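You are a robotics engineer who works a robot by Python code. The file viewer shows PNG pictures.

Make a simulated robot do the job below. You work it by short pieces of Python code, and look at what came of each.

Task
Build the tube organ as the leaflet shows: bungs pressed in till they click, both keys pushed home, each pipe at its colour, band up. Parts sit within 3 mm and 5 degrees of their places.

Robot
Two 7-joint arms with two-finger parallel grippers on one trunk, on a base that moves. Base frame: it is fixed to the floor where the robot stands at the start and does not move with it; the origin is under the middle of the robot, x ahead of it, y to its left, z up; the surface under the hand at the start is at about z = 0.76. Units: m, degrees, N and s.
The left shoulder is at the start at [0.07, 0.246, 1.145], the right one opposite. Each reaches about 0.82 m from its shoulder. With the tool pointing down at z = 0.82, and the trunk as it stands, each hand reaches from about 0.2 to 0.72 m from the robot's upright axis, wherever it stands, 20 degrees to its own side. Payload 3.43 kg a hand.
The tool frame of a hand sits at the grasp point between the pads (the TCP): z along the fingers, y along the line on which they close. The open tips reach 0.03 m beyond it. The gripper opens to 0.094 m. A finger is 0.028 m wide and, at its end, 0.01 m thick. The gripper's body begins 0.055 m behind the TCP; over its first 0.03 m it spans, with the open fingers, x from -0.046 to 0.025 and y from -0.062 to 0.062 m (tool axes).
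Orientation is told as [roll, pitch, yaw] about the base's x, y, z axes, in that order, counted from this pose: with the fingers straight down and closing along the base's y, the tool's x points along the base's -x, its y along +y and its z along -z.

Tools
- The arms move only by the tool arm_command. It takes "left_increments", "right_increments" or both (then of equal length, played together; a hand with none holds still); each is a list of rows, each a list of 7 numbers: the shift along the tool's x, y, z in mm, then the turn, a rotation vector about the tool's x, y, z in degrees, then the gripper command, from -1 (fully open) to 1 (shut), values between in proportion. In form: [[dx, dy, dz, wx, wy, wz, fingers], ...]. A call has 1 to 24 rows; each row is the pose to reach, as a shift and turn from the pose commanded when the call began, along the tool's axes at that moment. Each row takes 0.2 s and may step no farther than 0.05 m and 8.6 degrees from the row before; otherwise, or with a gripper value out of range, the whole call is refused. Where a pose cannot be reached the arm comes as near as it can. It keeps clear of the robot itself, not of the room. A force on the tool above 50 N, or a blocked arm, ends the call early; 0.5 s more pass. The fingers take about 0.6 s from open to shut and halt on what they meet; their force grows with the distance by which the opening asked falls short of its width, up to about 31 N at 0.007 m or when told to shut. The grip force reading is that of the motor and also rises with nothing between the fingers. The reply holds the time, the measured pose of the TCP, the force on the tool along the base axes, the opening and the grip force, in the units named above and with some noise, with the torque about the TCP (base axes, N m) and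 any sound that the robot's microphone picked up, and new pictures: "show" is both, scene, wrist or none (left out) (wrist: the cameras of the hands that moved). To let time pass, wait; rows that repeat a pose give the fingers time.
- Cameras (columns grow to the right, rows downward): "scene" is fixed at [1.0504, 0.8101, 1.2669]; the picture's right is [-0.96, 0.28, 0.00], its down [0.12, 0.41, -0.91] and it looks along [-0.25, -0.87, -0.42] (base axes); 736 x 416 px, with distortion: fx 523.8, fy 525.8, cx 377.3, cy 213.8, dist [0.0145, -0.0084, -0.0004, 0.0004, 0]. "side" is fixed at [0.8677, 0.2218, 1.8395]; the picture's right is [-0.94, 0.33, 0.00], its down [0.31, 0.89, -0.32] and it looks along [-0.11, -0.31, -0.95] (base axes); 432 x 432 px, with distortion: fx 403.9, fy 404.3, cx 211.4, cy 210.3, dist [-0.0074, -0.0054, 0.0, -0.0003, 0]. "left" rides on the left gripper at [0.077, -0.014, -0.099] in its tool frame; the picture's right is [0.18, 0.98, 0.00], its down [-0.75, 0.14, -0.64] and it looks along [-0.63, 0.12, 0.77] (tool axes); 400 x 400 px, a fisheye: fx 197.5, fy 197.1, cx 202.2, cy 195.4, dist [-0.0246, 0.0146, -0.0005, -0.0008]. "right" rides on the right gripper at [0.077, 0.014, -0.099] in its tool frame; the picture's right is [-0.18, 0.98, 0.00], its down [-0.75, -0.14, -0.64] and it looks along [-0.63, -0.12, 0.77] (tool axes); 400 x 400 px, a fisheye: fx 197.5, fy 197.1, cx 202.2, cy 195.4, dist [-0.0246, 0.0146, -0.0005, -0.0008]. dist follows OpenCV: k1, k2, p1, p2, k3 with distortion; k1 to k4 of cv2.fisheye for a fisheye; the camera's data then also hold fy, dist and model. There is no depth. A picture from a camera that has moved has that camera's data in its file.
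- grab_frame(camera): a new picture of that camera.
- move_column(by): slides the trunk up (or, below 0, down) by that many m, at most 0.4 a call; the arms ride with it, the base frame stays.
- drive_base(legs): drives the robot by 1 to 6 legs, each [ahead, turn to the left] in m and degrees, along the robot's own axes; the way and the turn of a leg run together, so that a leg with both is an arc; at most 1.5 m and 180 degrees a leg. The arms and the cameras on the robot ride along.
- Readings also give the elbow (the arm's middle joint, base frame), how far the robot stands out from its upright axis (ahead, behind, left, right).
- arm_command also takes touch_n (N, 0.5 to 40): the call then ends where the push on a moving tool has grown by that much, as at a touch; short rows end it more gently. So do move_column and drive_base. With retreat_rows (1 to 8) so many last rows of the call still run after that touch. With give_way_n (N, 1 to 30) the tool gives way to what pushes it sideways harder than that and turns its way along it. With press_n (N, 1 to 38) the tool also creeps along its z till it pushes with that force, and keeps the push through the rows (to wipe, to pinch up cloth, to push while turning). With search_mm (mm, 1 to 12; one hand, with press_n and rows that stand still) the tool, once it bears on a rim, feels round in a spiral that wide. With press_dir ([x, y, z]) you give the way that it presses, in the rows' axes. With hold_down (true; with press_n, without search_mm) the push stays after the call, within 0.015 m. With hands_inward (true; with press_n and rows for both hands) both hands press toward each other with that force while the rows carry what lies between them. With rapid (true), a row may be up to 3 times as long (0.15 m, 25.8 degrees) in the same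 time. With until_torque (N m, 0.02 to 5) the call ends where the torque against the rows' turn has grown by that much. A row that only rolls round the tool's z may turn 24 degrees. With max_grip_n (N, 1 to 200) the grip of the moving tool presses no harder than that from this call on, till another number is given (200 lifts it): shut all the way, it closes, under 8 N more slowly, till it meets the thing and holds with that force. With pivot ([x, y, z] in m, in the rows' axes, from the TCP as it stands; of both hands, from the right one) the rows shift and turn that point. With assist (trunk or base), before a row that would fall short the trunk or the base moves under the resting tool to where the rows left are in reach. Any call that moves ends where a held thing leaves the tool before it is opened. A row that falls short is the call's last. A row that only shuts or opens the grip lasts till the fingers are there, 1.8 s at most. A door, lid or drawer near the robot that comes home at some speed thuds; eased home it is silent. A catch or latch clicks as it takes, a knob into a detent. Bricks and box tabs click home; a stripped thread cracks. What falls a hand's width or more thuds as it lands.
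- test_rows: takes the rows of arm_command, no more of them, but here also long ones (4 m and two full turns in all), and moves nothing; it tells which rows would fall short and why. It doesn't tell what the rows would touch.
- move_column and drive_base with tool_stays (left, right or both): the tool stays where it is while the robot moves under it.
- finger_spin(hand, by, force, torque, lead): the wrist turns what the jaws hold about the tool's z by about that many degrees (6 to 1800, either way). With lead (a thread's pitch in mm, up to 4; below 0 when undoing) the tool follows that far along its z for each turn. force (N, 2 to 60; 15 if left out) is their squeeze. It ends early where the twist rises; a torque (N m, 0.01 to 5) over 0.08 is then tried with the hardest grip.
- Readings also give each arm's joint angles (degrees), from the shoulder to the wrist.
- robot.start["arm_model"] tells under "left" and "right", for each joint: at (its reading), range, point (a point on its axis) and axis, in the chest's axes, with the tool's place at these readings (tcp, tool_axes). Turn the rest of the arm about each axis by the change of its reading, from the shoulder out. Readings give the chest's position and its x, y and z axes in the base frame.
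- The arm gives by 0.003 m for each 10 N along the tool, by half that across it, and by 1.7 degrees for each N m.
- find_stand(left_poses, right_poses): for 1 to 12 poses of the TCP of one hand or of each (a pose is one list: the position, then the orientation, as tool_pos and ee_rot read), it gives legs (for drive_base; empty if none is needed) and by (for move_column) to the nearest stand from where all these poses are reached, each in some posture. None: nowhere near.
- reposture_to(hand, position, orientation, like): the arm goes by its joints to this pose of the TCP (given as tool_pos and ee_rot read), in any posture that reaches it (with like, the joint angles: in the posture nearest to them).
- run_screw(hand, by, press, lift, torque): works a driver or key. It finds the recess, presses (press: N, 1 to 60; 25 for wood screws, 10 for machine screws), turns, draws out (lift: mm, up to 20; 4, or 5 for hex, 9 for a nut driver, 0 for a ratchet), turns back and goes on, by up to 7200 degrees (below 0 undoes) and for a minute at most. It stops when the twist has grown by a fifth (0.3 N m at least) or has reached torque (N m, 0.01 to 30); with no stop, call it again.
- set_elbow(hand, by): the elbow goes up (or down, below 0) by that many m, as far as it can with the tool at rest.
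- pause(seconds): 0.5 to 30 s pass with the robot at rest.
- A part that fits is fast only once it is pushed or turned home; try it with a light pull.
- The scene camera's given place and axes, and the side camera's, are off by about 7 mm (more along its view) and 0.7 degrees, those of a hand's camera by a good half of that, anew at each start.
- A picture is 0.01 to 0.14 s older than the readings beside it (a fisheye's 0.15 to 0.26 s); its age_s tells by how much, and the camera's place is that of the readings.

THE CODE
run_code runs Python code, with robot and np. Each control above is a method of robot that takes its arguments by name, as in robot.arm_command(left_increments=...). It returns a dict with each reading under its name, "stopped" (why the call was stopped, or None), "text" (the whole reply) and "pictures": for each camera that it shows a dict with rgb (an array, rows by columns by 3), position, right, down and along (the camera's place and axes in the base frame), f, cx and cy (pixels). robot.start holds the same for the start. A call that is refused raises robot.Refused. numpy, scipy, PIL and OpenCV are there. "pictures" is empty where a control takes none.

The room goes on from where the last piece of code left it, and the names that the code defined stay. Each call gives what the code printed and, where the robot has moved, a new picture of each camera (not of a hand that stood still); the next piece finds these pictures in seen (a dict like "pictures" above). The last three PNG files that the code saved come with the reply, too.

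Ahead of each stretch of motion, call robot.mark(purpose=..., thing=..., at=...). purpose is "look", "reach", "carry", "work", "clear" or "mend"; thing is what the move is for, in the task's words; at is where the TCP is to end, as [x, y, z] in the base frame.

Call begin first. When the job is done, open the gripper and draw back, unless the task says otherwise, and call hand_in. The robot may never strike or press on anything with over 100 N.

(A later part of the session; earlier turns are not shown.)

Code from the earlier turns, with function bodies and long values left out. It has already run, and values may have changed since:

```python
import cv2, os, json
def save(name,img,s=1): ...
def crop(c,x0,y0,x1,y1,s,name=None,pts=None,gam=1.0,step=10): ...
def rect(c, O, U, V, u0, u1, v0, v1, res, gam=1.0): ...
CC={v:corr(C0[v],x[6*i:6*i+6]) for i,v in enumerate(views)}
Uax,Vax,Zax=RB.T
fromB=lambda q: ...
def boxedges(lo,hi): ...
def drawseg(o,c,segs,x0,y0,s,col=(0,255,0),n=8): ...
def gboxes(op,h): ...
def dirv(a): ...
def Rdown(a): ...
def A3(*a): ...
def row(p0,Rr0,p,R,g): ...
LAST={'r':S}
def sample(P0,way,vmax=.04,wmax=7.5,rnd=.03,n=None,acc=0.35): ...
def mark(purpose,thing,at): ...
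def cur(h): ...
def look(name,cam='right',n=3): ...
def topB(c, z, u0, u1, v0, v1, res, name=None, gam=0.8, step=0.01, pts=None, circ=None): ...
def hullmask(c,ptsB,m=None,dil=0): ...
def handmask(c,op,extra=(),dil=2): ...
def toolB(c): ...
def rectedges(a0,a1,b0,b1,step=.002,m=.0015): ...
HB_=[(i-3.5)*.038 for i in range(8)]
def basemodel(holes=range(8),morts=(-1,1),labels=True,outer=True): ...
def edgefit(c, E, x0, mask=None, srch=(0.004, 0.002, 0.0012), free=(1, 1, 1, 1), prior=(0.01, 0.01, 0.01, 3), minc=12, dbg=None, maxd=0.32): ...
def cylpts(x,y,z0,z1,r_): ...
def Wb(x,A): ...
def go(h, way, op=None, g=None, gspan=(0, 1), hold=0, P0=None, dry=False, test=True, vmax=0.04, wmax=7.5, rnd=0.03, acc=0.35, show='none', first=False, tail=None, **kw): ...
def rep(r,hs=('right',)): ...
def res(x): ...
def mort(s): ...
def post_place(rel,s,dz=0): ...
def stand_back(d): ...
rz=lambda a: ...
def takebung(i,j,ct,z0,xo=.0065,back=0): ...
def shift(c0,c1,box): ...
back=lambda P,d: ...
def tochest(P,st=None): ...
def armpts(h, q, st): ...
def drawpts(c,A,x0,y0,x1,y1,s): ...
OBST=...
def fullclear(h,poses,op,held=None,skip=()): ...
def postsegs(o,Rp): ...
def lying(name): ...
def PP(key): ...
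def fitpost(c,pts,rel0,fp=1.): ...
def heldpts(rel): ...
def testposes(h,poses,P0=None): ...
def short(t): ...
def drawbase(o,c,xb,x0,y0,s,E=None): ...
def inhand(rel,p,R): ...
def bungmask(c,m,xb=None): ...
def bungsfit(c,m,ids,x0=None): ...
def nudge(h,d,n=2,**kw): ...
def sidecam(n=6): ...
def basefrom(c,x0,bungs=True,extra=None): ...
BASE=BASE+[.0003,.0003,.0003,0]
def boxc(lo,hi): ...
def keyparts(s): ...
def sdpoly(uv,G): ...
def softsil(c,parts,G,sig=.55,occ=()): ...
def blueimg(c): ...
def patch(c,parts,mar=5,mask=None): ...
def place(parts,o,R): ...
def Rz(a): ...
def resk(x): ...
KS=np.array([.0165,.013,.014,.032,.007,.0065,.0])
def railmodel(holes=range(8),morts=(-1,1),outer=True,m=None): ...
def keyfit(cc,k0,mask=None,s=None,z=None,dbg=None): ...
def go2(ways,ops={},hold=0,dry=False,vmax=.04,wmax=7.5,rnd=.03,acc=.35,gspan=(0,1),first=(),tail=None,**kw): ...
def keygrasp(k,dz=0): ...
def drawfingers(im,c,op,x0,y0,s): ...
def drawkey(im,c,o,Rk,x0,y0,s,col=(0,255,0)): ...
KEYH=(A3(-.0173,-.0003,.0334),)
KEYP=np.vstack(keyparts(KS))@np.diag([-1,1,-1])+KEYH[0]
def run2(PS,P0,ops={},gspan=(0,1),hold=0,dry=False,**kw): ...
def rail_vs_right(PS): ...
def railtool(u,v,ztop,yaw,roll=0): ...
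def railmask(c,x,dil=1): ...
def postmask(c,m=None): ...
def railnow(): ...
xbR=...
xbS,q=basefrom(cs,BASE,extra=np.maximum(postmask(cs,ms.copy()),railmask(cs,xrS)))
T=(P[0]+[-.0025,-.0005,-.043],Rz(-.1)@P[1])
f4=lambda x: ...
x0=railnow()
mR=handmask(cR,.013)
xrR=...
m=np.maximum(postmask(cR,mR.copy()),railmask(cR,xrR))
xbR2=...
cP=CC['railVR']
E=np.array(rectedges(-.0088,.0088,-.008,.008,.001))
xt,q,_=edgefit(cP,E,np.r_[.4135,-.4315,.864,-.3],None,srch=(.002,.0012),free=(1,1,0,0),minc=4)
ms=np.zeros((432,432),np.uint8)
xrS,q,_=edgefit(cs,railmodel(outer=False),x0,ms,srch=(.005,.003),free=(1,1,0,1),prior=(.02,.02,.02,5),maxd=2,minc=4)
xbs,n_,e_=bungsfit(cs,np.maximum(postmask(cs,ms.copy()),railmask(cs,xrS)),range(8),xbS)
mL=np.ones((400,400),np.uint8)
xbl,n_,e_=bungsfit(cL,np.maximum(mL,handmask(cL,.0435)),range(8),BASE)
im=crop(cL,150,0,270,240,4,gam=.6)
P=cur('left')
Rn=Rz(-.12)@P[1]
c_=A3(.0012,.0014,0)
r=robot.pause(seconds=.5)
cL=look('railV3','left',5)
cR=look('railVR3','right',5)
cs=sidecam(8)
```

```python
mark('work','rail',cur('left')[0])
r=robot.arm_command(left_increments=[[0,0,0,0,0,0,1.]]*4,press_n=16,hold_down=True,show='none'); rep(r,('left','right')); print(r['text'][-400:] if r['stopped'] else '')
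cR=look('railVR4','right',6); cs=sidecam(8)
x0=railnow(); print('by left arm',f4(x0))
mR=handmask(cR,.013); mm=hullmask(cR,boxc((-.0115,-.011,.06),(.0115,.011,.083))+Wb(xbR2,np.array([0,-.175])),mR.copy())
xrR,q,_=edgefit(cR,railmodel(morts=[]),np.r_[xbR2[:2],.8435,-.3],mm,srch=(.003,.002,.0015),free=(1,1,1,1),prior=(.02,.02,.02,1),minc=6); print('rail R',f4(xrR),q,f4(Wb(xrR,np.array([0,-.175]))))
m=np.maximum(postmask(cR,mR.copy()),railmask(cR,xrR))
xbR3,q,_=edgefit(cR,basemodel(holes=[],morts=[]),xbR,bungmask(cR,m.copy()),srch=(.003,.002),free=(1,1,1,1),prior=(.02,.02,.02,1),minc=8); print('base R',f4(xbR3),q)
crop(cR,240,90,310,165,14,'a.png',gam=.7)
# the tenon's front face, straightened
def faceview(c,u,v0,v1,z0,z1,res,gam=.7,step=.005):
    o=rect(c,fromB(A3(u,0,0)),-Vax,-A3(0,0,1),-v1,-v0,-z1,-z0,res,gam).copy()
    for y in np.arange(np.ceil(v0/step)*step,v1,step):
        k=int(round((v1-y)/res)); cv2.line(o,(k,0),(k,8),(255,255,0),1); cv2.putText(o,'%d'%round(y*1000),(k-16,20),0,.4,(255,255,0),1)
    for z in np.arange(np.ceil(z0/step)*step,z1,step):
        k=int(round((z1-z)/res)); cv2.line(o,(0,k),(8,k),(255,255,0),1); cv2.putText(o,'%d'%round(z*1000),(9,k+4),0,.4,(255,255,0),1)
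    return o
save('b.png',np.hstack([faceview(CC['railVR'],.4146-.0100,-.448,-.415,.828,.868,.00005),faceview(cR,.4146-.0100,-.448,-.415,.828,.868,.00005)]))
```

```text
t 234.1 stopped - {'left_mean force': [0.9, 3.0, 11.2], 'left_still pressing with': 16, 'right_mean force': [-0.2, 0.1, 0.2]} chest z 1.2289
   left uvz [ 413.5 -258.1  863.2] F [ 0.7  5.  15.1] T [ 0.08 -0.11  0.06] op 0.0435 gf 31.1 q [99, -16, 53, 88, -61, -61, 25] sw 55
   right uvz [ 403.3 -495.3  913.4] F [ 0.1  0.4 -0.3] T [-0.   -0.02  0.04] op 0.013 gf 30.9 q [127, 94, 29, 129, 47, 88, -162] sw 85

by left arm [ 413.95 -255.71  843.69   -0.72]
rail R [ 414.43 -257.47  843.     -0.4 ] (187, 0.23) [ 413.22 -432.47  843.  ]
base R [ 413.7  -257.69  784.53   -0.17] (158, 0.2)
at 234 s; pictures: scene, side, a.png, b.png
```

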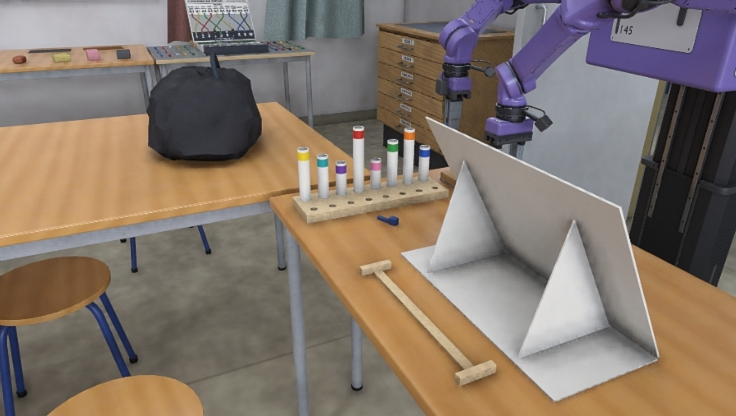

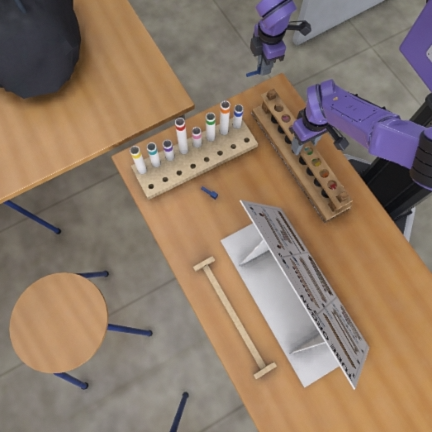

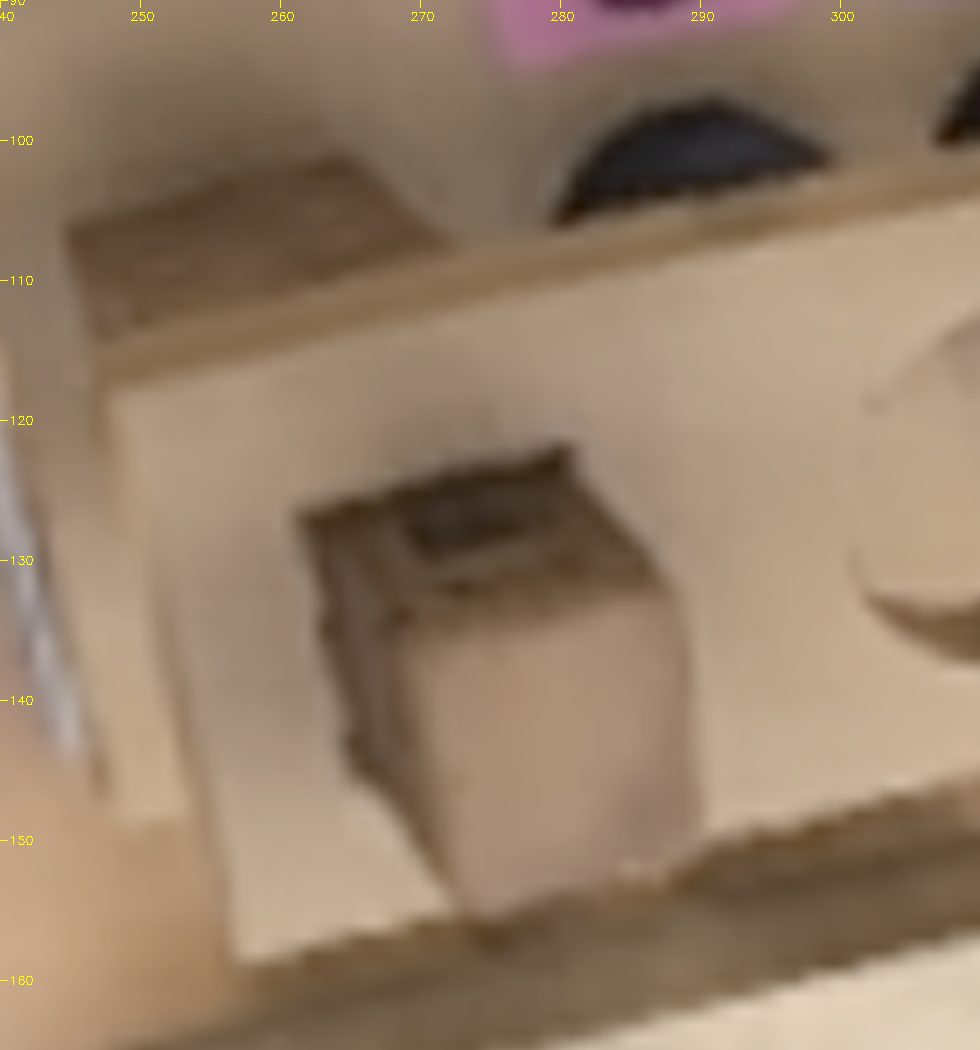

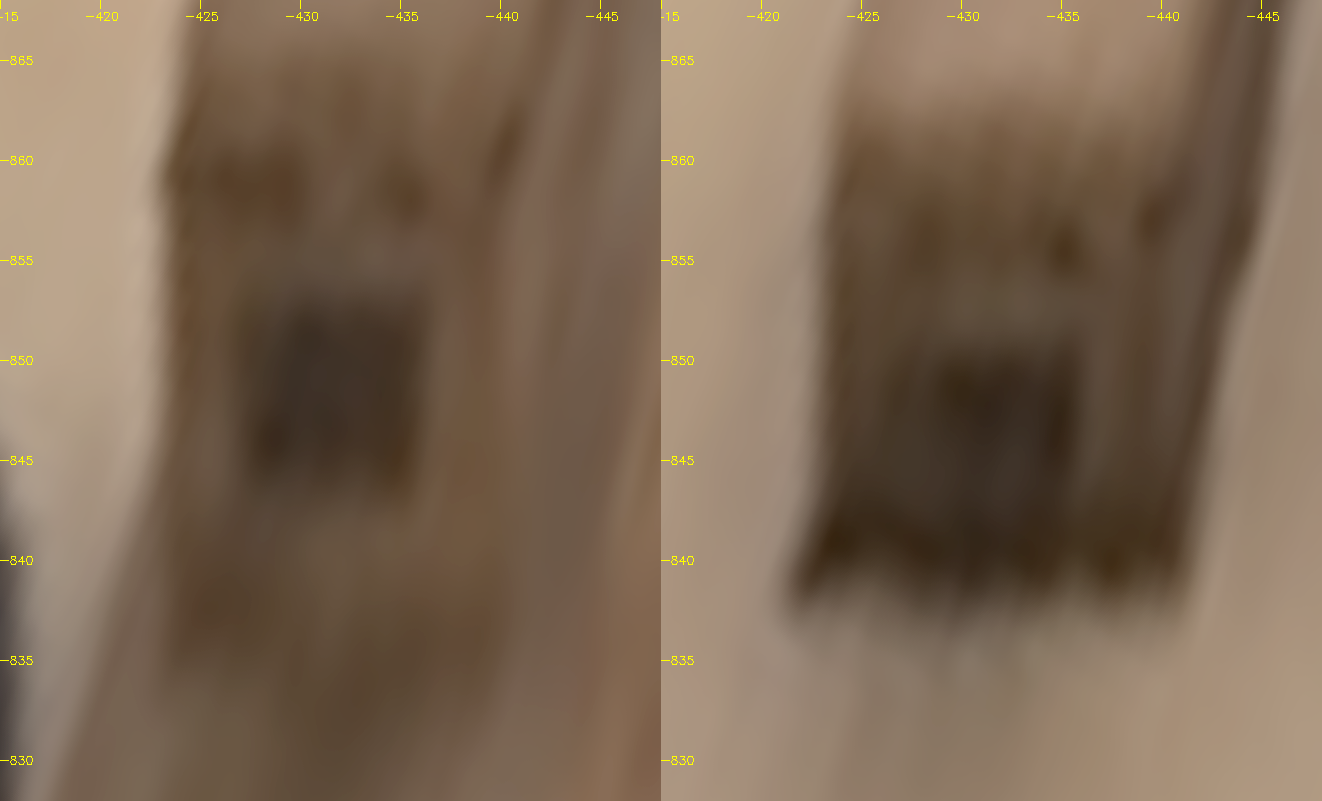

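```python
OBST['rail']=((0.392,-0.452,0.833),(0.437,-0.060,0.843)); OBST['post0']=((0.4035,-0.441,0.78),(0.4235,-0.423,0.864)); OBST['post9']=((0.4055,-0.090,0.78),(0.4255,-0.072,0.864))
def keytool(face,yaw,ins,dz,KH=None):
    # face: middle of the hole's lower edge; ins: how far the tip is in
    KH=KEYH[0] if KH is None else KH
    R=Rdown(180+yaw); o=np.asarray(face)+dirv(yaw)*(ins-KS[3])+[0,0,dz]; return o-R@KH,R
F0=A3(.4035,-.4320,.843); PRE=keytool(F0,-.3,-.007,.0045); print(PRE[0])
way=[(A3(.347,-.478,.902),Rdown(177)),PRE]
ps=sample(cur('right'),way,.025,7.5,.02); fullclear('right',ps,.013,held=KEYP)
print(testposes('right',ps+[keytool(F0,-.3,.032,.001)]))
```

```text
[ 0.347 -0.431  0.881]
{'arm': {}, 'hand': {'rail': (32, 6)}, 'held': {'post0': (7, 6), 'rail': (4, 6)}} end q [ 125.   90.   19.  139.   39.   79. -151.] sw [86. 92. 81.] err 0.0
every row is in reach
at 234 s; pictures: scene, side
```

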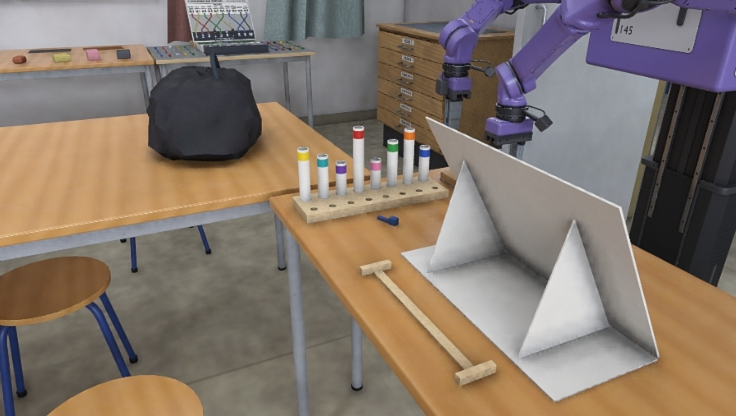

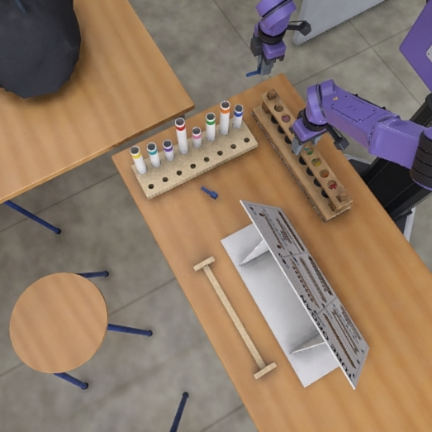

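```python
PRE=keytool(F0,-.3,-.009,.0055)
mark('carry','key',PRE[0])
r=go('right',[(A3(.345,-.478,.902),Rdown(177)),PRE],vmax=.025,rnd=.02,hold=2); rep(r,('left',))
cR=look('k2pre','right',6); cs=sidecam(8)
save('a.png',cR['rgb'],2); crop(cR,170,150,260,245,10,'b.png',gam=.6); crop(cs,245,60,310,125,12,'c.png',step=10);
```

```text
t 237.1 stopped - {'right_mean force': [0.2, -0.0, -0.1]} chest z 1.2288
   right uvz [ 346.9 -432.3  882.1] F [-0.1  0.6 -0.7] T [-0.01  0.    0.04] op 0.013 gf 30.4 q [123, 91, 21, 140, 38, 80, -151] sw 82
      cam-pose [ 346.7 -432.6  882.4] off aim [ 1.5 -1.2  0.5] [ 0.09 -0.14 -0.21]
t 237.1 stopped - {'left_mean force': [0.3, 4.4, 16.1], 'left_still pressing with': 16} chest z 1.2288
   left uvz [ 413.5 -258.2  863.2] F [ 0.4  4.5 15.5] T [ 0.08 -0.08  0.08] op 0.0435 gf 30.7 q [99, -16, 53, 88, -61, -61, 25] sw 55
at 237 s; pictures: scene, right, side, a.png, b.png, c.png
```

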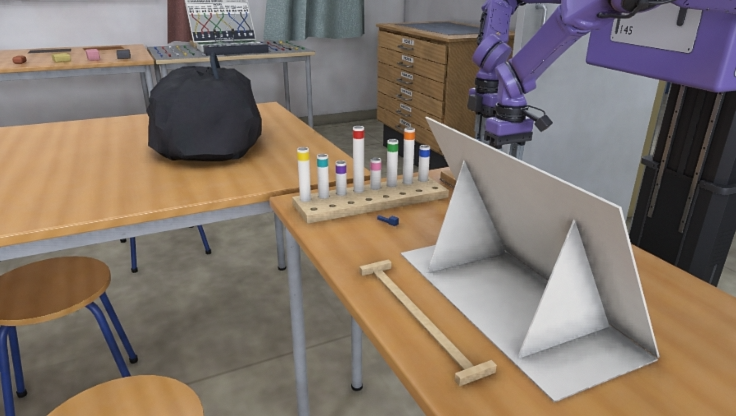

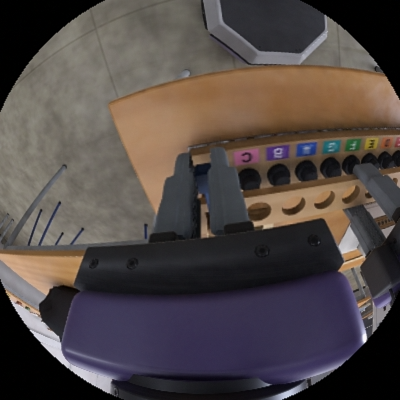

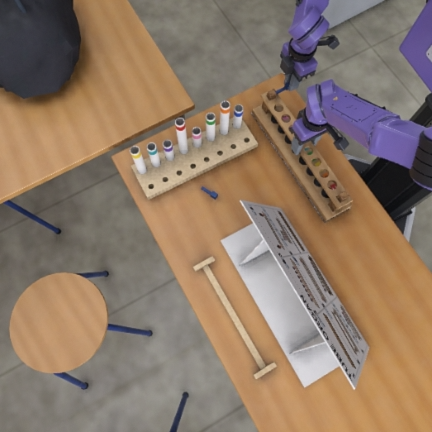

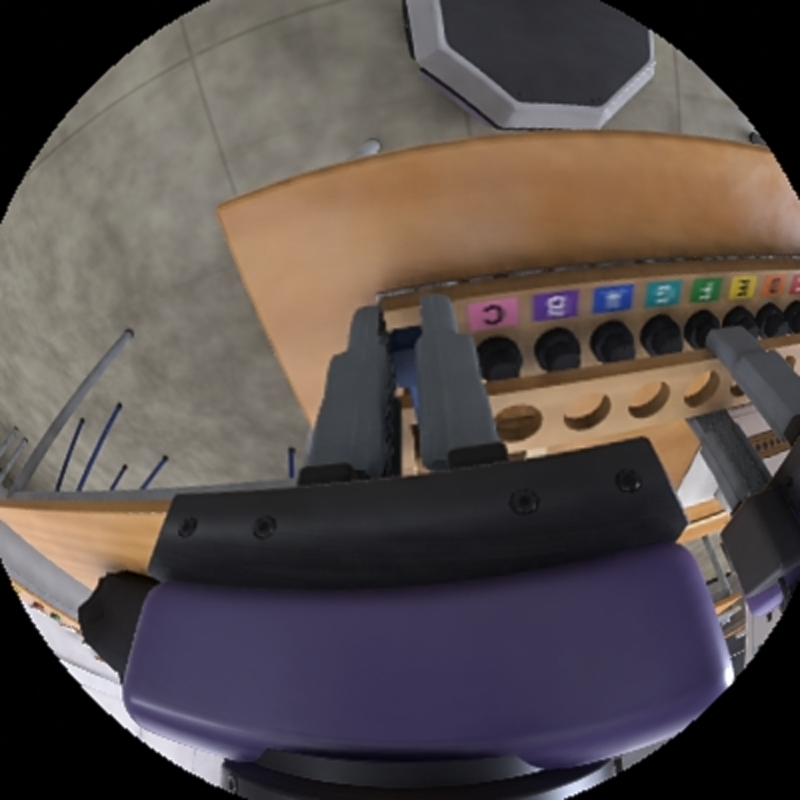

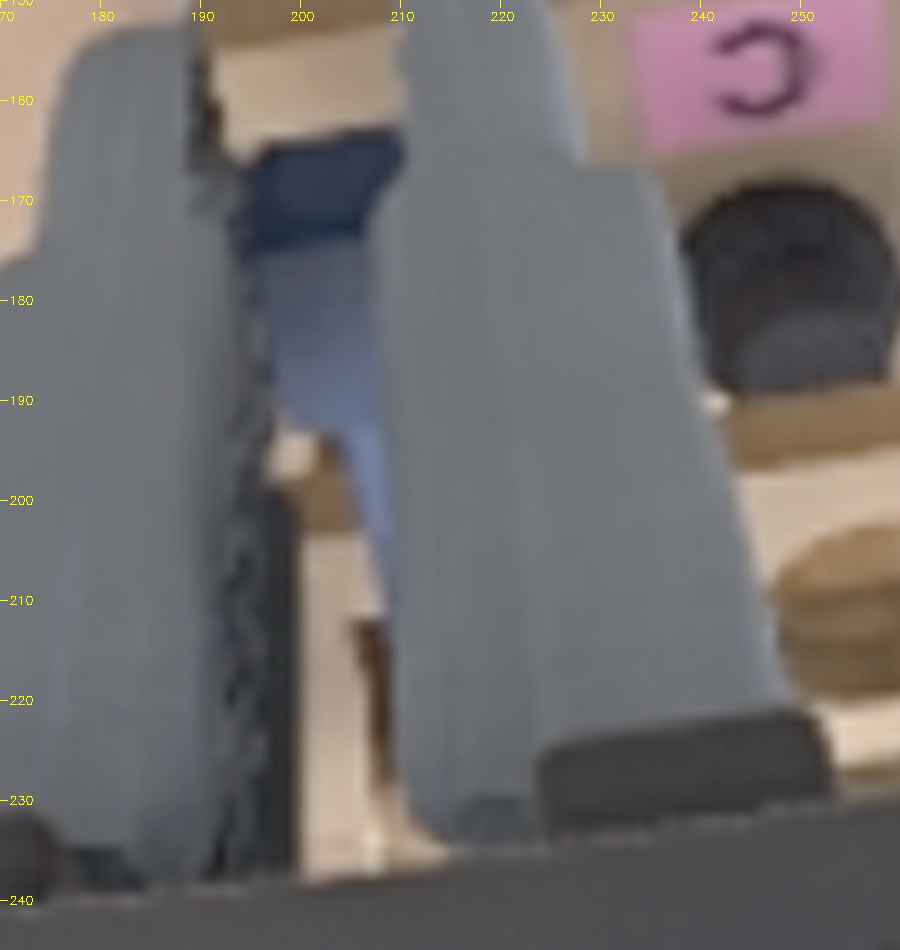

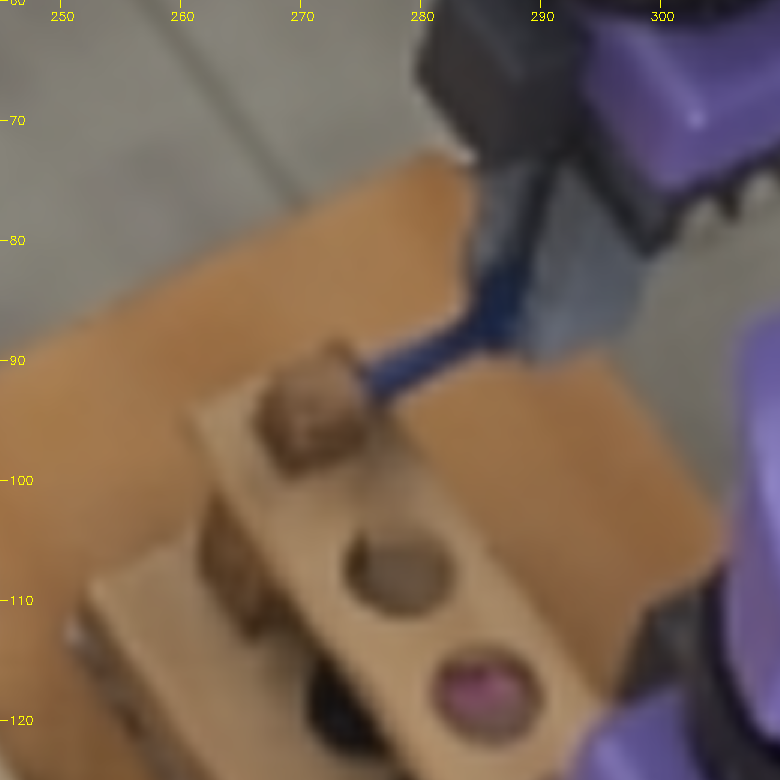

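```python
def handmask2(c,op,other=None):
    m=handmask(c,op,dil=2)
    if other:
        p,R=cur(other)
        for lo,hi in gboxes(LAST['r'][other+'_opening'],other): m=np.maximum(m,cv2.dilate(hullmask(c,boxc(lo,hi)@R.T+p),np.ones((7,7),np.uint8)))
    return m
mR=handmask2(cR,.013,'left'); mR[150:245,185:215]=1
xrK,q,_=edgefit(cR,railmodel(morts=[]),xrR,mR,srch=(.004,.002,.0015),free=(1,1,1,1),prior=(.02,.02,.02,1),minc=6,dbg=('a.png',220,130,400,235,7)); print('rail',f4(xrK),q,f4(Wb(xrK,np.array([0,-.175]))))
m=np.maximum(postmask(cR,mR.copy()),railmask(cR,xrK))
xbK,q,_=edgefit(cR,basemodel(holes=[],morts=[]),xbR3,bungmask(cR,m.copy()),srch=(.003,.002),free=(1,1,1,1),prior=(.02,.02,.02,1),minc=8); print('base',f4(xbK),q,f4(Wb(xbK,np.array([0,-.175]))))
pR,RRk=toolB(cR); Rk=RRk@np.diag([-1,1,-1]); ok=pR+RRk@KEYH[0]; print('key tip',f4(ok+Rk@[.032,0,0]),'yaw',np.degrees(np.arctan2(Rk[1,0],Rk[0,0])))
im=crop(cR,185,155,230,245,11,gam=.6); im2=im.copy(); drawkey(im2,cR,ok,Rk,185,155,11)
o=Wb(xrK,np.array([0,-.175])); Rr=Rz(xrK[3]); im3=im.copy()
drawseg(im3,cR,[(fromB(o+Rr@a),fromB(o+Rr@b)) for a,b in boxedges((-.0105,-.0097,0),(.0105,.0097,0))+boxedges((-.0218,-.02,-.01),(.0218,.02,0))],185,155,11,(255,255,0))
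drawseg(im3,cR,[(fromB(o+Rr@a),fromB(o+Rr@b)) for a,b in boxedges((-.0098,-.0088,0),(.0098,.0088,.017))],185,155,11,(255,0,0))
save('b.png',np.hstack([im,im2,im3]))
```

```text
rail [ 415.42 -257.49  843.56   -0.35] (129, 0.19) [ 414.35 -432.49  843.56]
base [ 415.06 -256.8   784.08   -0.25] (178, 0.21) [ 414.29 -431.79  784.08]
key tip [ 396.12 -433.26  849.09] yaw -0.5106182966933644
at 237 s; pictures: a.png, b.png
```

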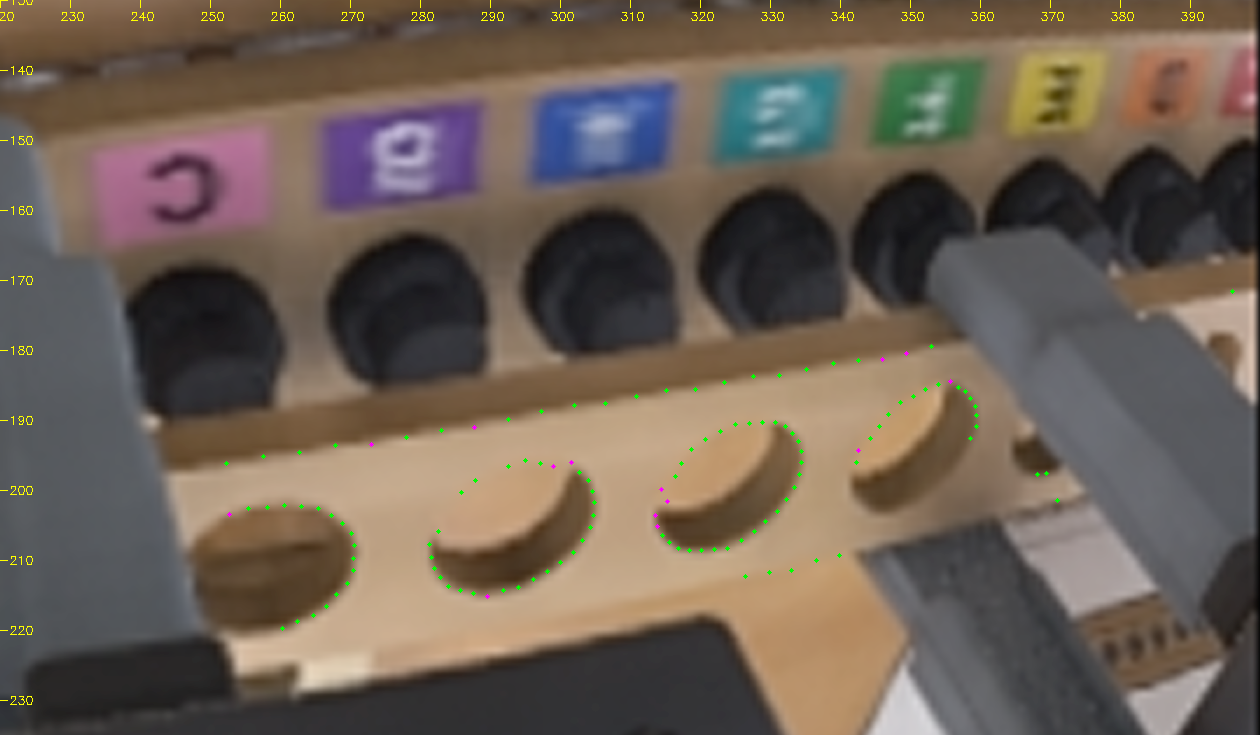

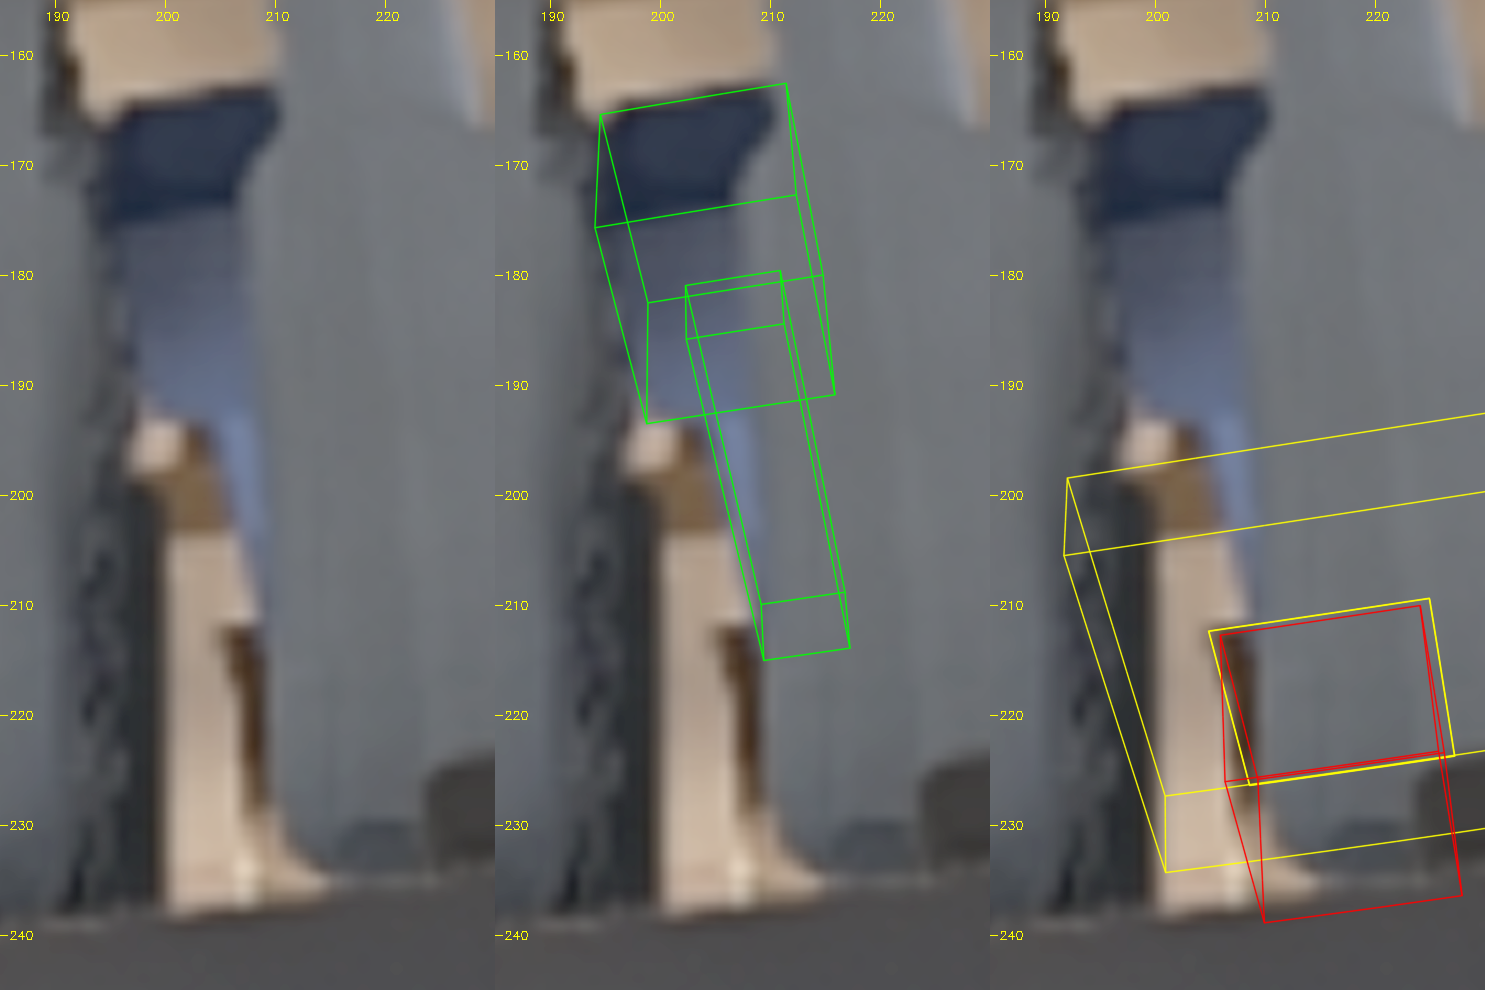

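```python
P=cur('right'); Rn=Rz(.2)@P[1]; d=dirv(-.3); c_=A3(0,.0010,-.0048)
mark('work','key',P[0]+c_+d*.040)
r=go('right',[(P[0]+c_+d*.001,Rn),(P[0]+c_+d*.043,Rn)],vmax=.004,rnd=.001,acc=.5,touch_n=6); rep(r,('left',)); print(r['text'][:400] if r['stopped'] else '')
print('travel',((cur('right')[0]-P[0])*1000).round(1))
cR=look('k2in','right',6); cs=sidecam(8)
save('a.png',cR['rgb'],2); crop(cR,170,150,260,245,10,'b.png',gam=.6); crop(cs,245,60,310,125,12,'c.png',step=10);
```

```text
t 238.4 stopped stopped in row 4 (right hand): the force on the tool changed by as much as was asked; the commanded pose now l {} chest z 1.2287
   right uvz [ 348.9 -430.   878.2] F [1.5 0.4 1.7] T [-0.02 -0.12 -0.01] op 0.013 gf 30.8 q [123, 88, 20, 139, 39, 78, -149] sw 80
      cam-pose [ 347.9 -430.3  878.6] off aim [-41.8   1.5   1. ] [ 0.   -0.45  0.2 ]
t 238.4 stopped stopped in row 4 (right hand): the force on the tool changed by as much as was asked; the commanded pose now l {'left_still pressing with': 16} chest z 1.2287
   left uvz [ 413.4 -258.1  863.2] F [-0.1  4.2 15. ] T [ 0.15 -0.05  0.05] op 0.0435 gf 30.8 q [99, -16, 53, 88, -61, -61, 25] sw 55
time_s: 238.4
left_tool_pos: [0.4501, -0.1869, 0.8632]
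left_ee_rot: [0.0, -0.2, -81.3]
left_force: [-0.8, 4.1, 15.0]
left_still pressing with: 16
left_wrist_torque: [0.16, -0.02, 0.05]
left_opening: 0.0435
left_gripper_force: 30.8
left_joint angles: [98.9, -15.5, 53.3, 87.5, -60.8, -60.7, 25.1]
left_elbow: [0.4235, 0.0807, 1.2544]
right_tool_pos: [0.4147, -0.367, 0.8782]
right_ee_rot: [0.0, -0.6, 
travel [ 1.2  2.3 -3.8]
at 238 s; pictures: scene, side, a.png, b.png, c.png
```

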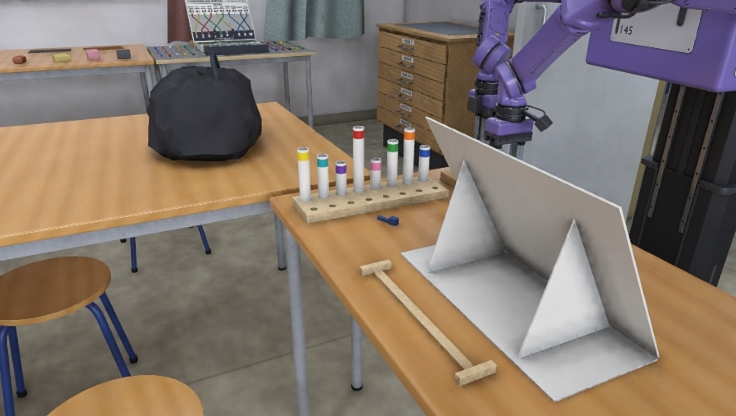

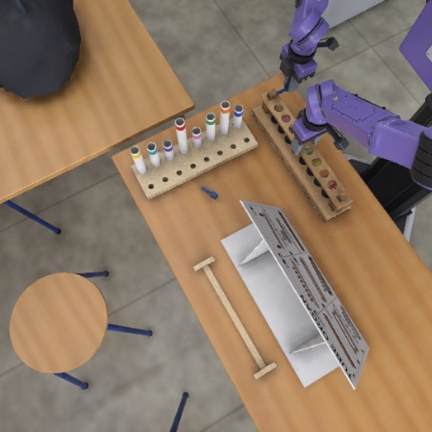

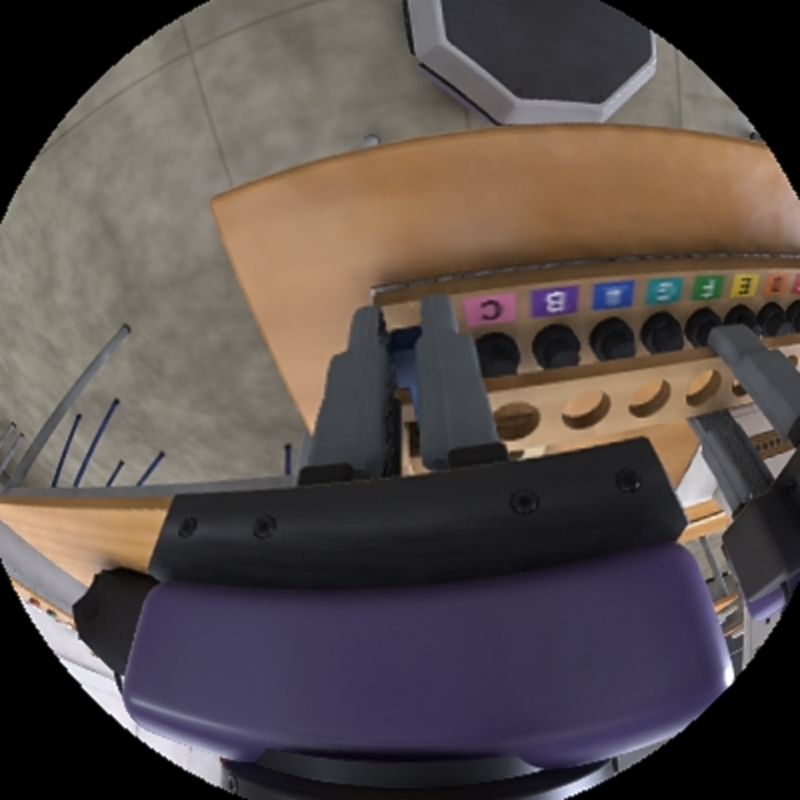

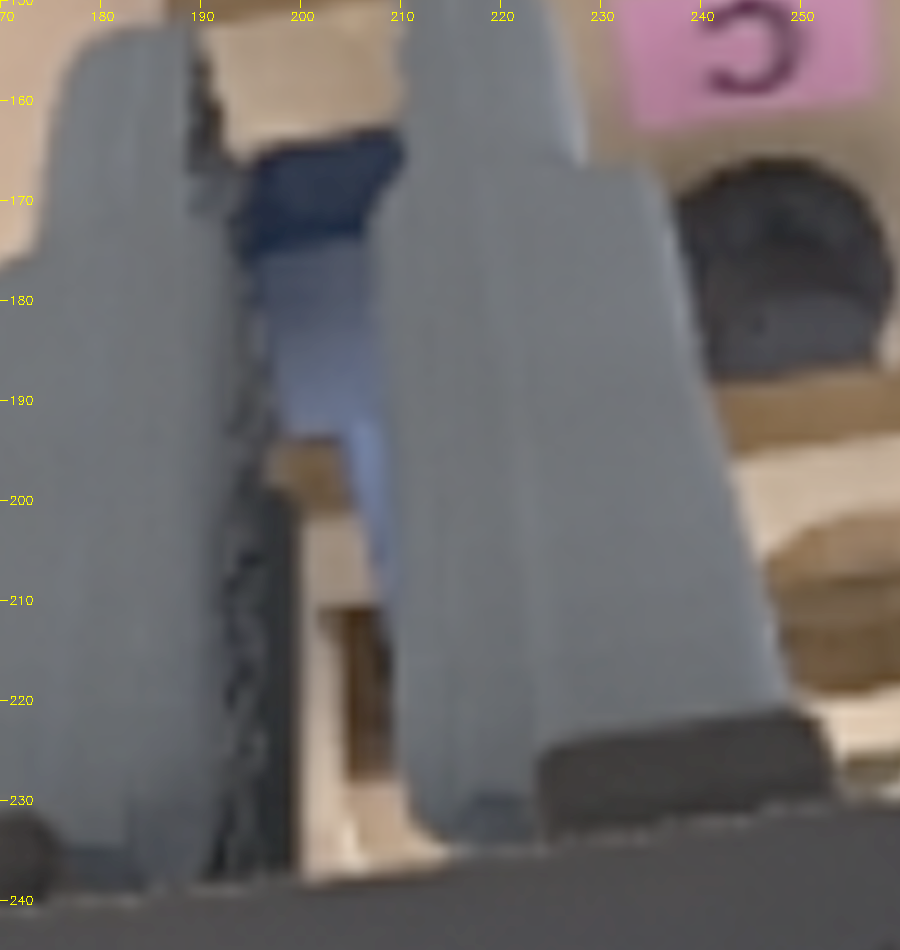

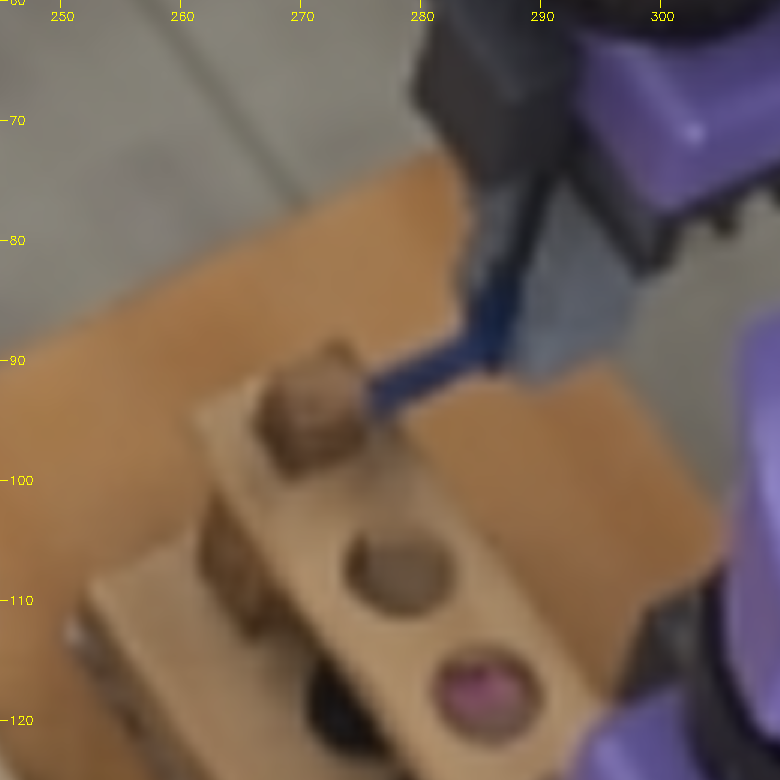

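```python
def keycheck(c,xr0,s=-1,name='b.png',other='left',KH=None):
    KH=KEYH[0] if KH is None else KH
    m=handmask2(c,.013,other); m[150:245,185:215]=1
    for sg in (-1,1): m=hullmask(c,boxc((-.0115,-.011,0),(.0115,.011,.023))+Wb(xr0,np.array([0,sg*.175])),m)
    x,q,_=edgefit(c,railmodel(morts=[]),xr0,m,srch=(.004,.002,.0015),free=(1,1,1,1),prior=(.02,.02,.02,1),minc=6); o=Wb(x,np.array([0,s*.175])); Rr=Rz(x[3])
    p,R=toolB(c); Rk=R@np.diag([-1,1,-1]); ok=p+R@KH; tip=ok+Rk@[KS[3],0,0]
    print('rail',f4(x),q,'mortise',f4(o),'| tip from hole mouth',f4(Rr.T@(tip-o)+[.01,0,0]),'key yaw,pitch',round(np.degrees(np.arctan2(Rk[1,0],Rk[0,0]))-x[3],2),round(np.degrees(np.arcsin(Rk[2,0])),2))
    im=crop(c,185,155,230,245,11,gam=.6); im2=im.copy(); drawkey(im2,c,ok,Rk,185,155,11); im3=im.copy()
    drawseg(im3,c,[(fromB(o+Rr@a),fromB(o+Rr@b)) for a,b in boxedges((-.0105,-.0097,0),(.0105,.0097,0))+boxedges((-.0218,-.02,-.01),(.0218,.02,0))],185,155,11,(255,255,0))
    drawseg(im3,c,[(fromB(o+Rr@a),fromB(o+Rr@b)) for a,b in boxedges((-.0098,-.0088,0),(.0098,.0088,.017))],185,155,11,(255,0,0))
    save(name,np.hstack([im,im2,im3])); return x
xrK=keycheck(cR,xrK); print(LAST['r']['stopped'])
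```

```text
rail [ 412.48 -256.84  843.13   -0.55] (125, 0.2) mortise [ 410.8  -431.83  843.13] | tip from hole mouth [-3.27  1.1   2.55] key yaw,pitch 0.43 0.59
stopped in row 4 (right hand): the force on the tool changed by as much as was asked; the commanded pose now lies on the row's line, as far along as the tool got
at 238 s; pictures: b.png
```

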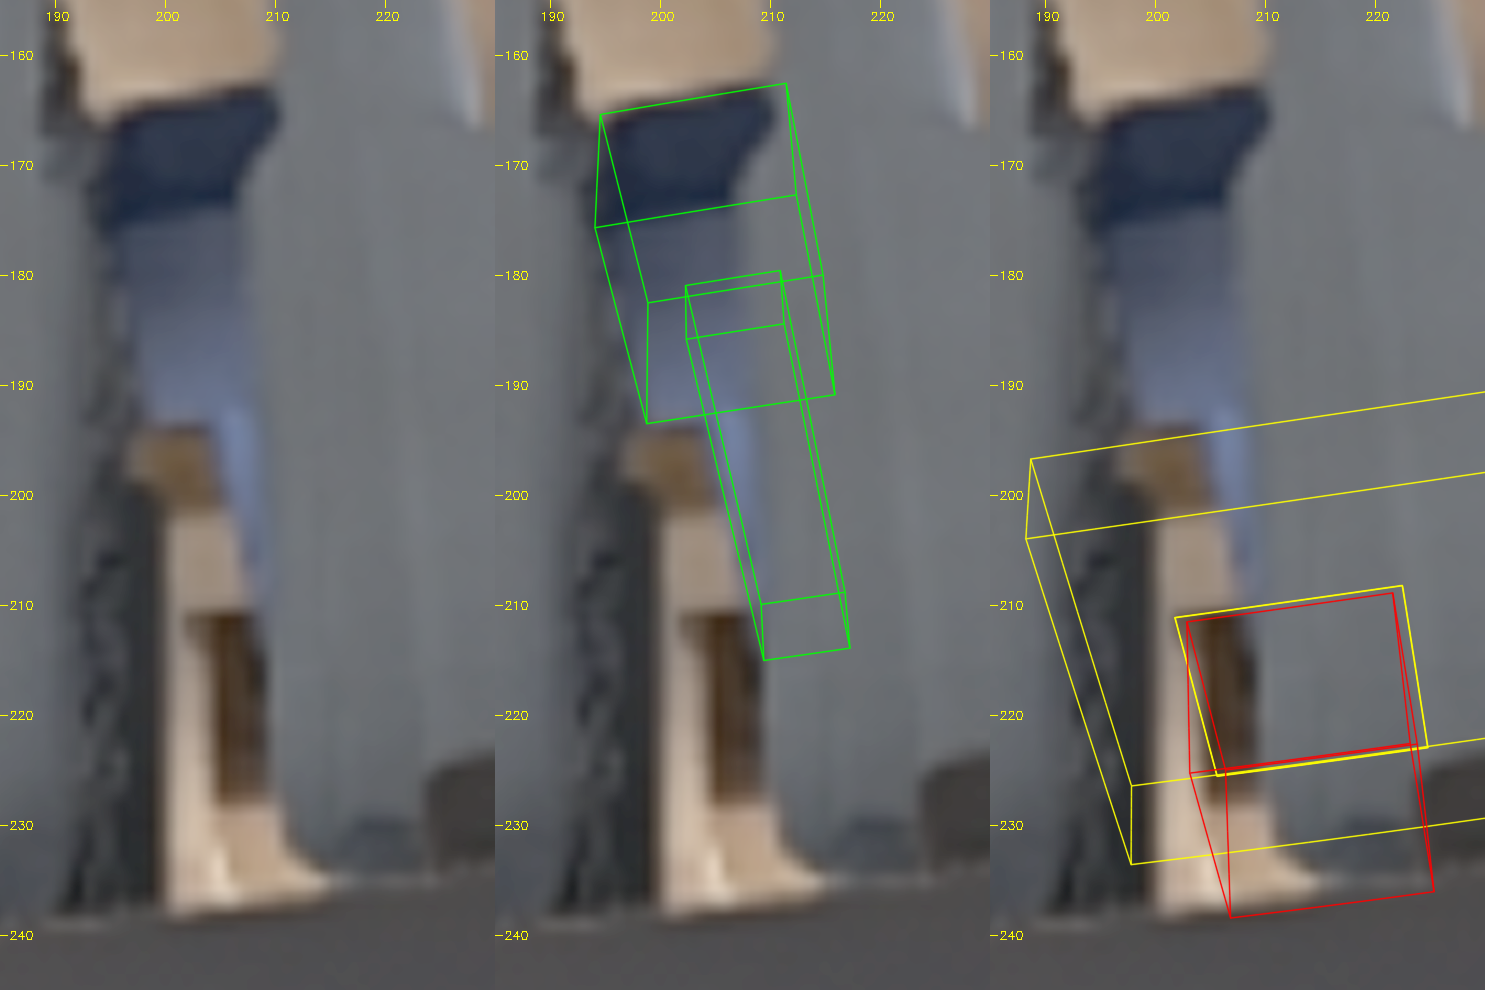

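```python
cR=look('k2in','right',16)
a=crop(cR,196,198,218,234,26,gam=.45,step=5)
b=cv2.resize((255*(cR['rgb'][198:234,196:218]/255.)**.45).astype(np.uint8),(572,936),interpolation=cv2.INTER_NEAREST)
save('a.png',np.hstack([a,b]))
r=robot.pause(seconds=.5); rep(r,('left','right'))
```

```text
t 238.9 stopped - {'left_mean force': [1.0, 4.4, 15.0], 'left_still pressing with': 16, 'right_mean force': [-0.1, -0.7, 3.3]} chest z 1.2289
   left uvz [ 413.4 -258.1  863.1] F [ 1.2  4.7 15.7] T [ 0.12 -0.1   0.06] op 0.0435 gf 31.0 q [99, -16, 53, 87, -61, -61, 25] sw 55
   right uvz [ 349.  -429.8  878.1] F [-1.2 -1.6  4.3] T [-0.01 -0.18 -0.08] op 0.013 gf 31.3 q [123, 88, 20, 139, 39, 78, -149] sw 80
at 239 s; pictures: scene, side, a.png
```

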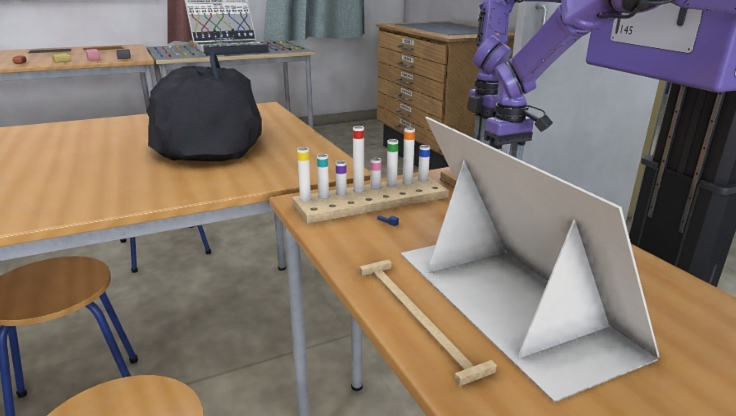

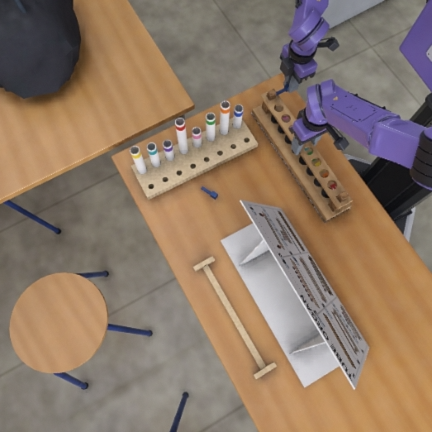

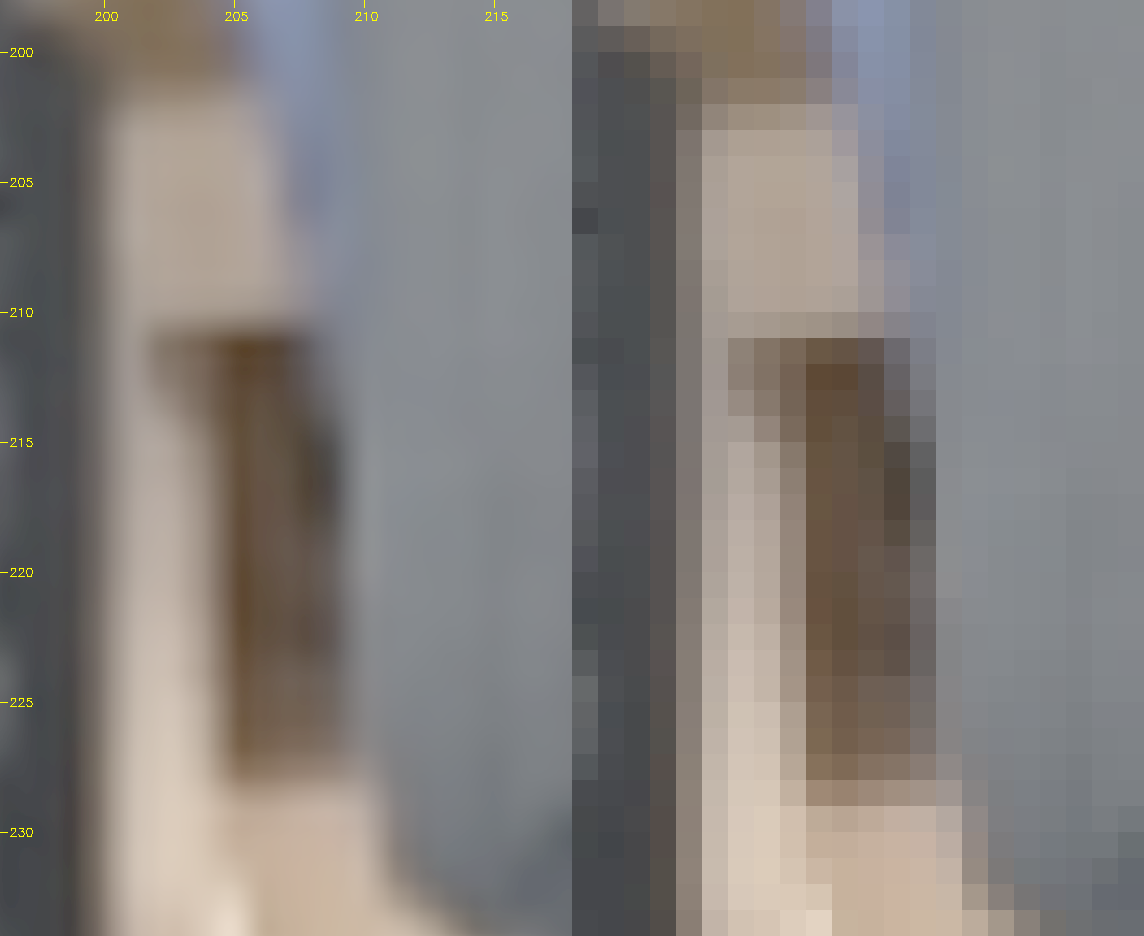

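```python
P=cur('right'); d=dirv(-.4); c_=A3(0,0,.0020)
mark('work','key',P[0]+c_+d*.034)
rows=[row(P[0],P[1],P[0]+c_+d*s,P[1],1.) for s in [0,0,.0015,.003,.005,.008,.011,.014,.017,.020,.023,.026,.029,.032,.034,.036,.038]]
r=robot.arm_command(right_increments=rows,touch_n=9,show='none'); rep(r,('left','right')); print(r['stopped'])
print('travel',((cur('right')[0]-P[0])*1000).round(1))
r=robot.pause(seconds=.5); rep(r,('right',))
cR=look('k2in2','right',6); cs=sidecam(8)
save('a.png',cR['rgb'],2); xrK=keycheck(cR,xrK); crop(cs,245,60,310,125,12,'c.png',step=10);
```

```text
t 242.8 stopped - {'left_still pressing with': 16} chest z 1.2288
   left uvz [ 413.5 -258.2  863.1] F [ 1.4  4.3 15.7] T [ 0.11 -0.06  0.08] op 0.0435 gf 30.8 q [99, -16, 53, 87, -61, -61, 25] sw 55
   right uvz [ 385.3 -429.7  879.3] F [-0.9 -0.8  1. ] T [-0.02  0.02 -0.01] op 0.013 gf 30.8 q [120, 76, 26, 133, 50, 70, -145] sw 72
None
travel [36.2 -1.2 -0.3]
t 243.3 stopped - {'right_mean force': [-1.3, 0.2, 1.5]} chest z 1.2288
   right uvz [ 385.3 -429.7  879.3] F [-0.8  0.1  1.8] T [-0.01 -0.02 -0.01] op 0.013 gf 31.2 q [120, 76, 26, 133, 50, 70, -145] sw 72
rail [ 415.   -256.86  842.96   -0.54] (158, 0.21) mortise [ 413.35 -431.85  842.96] | tip from hole mouth [30.62  0.49  3.22] key yaw,pitch 0.41 0.23
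at 243 s; pictures: scene, right, side, a.png, b.png, c.png
```

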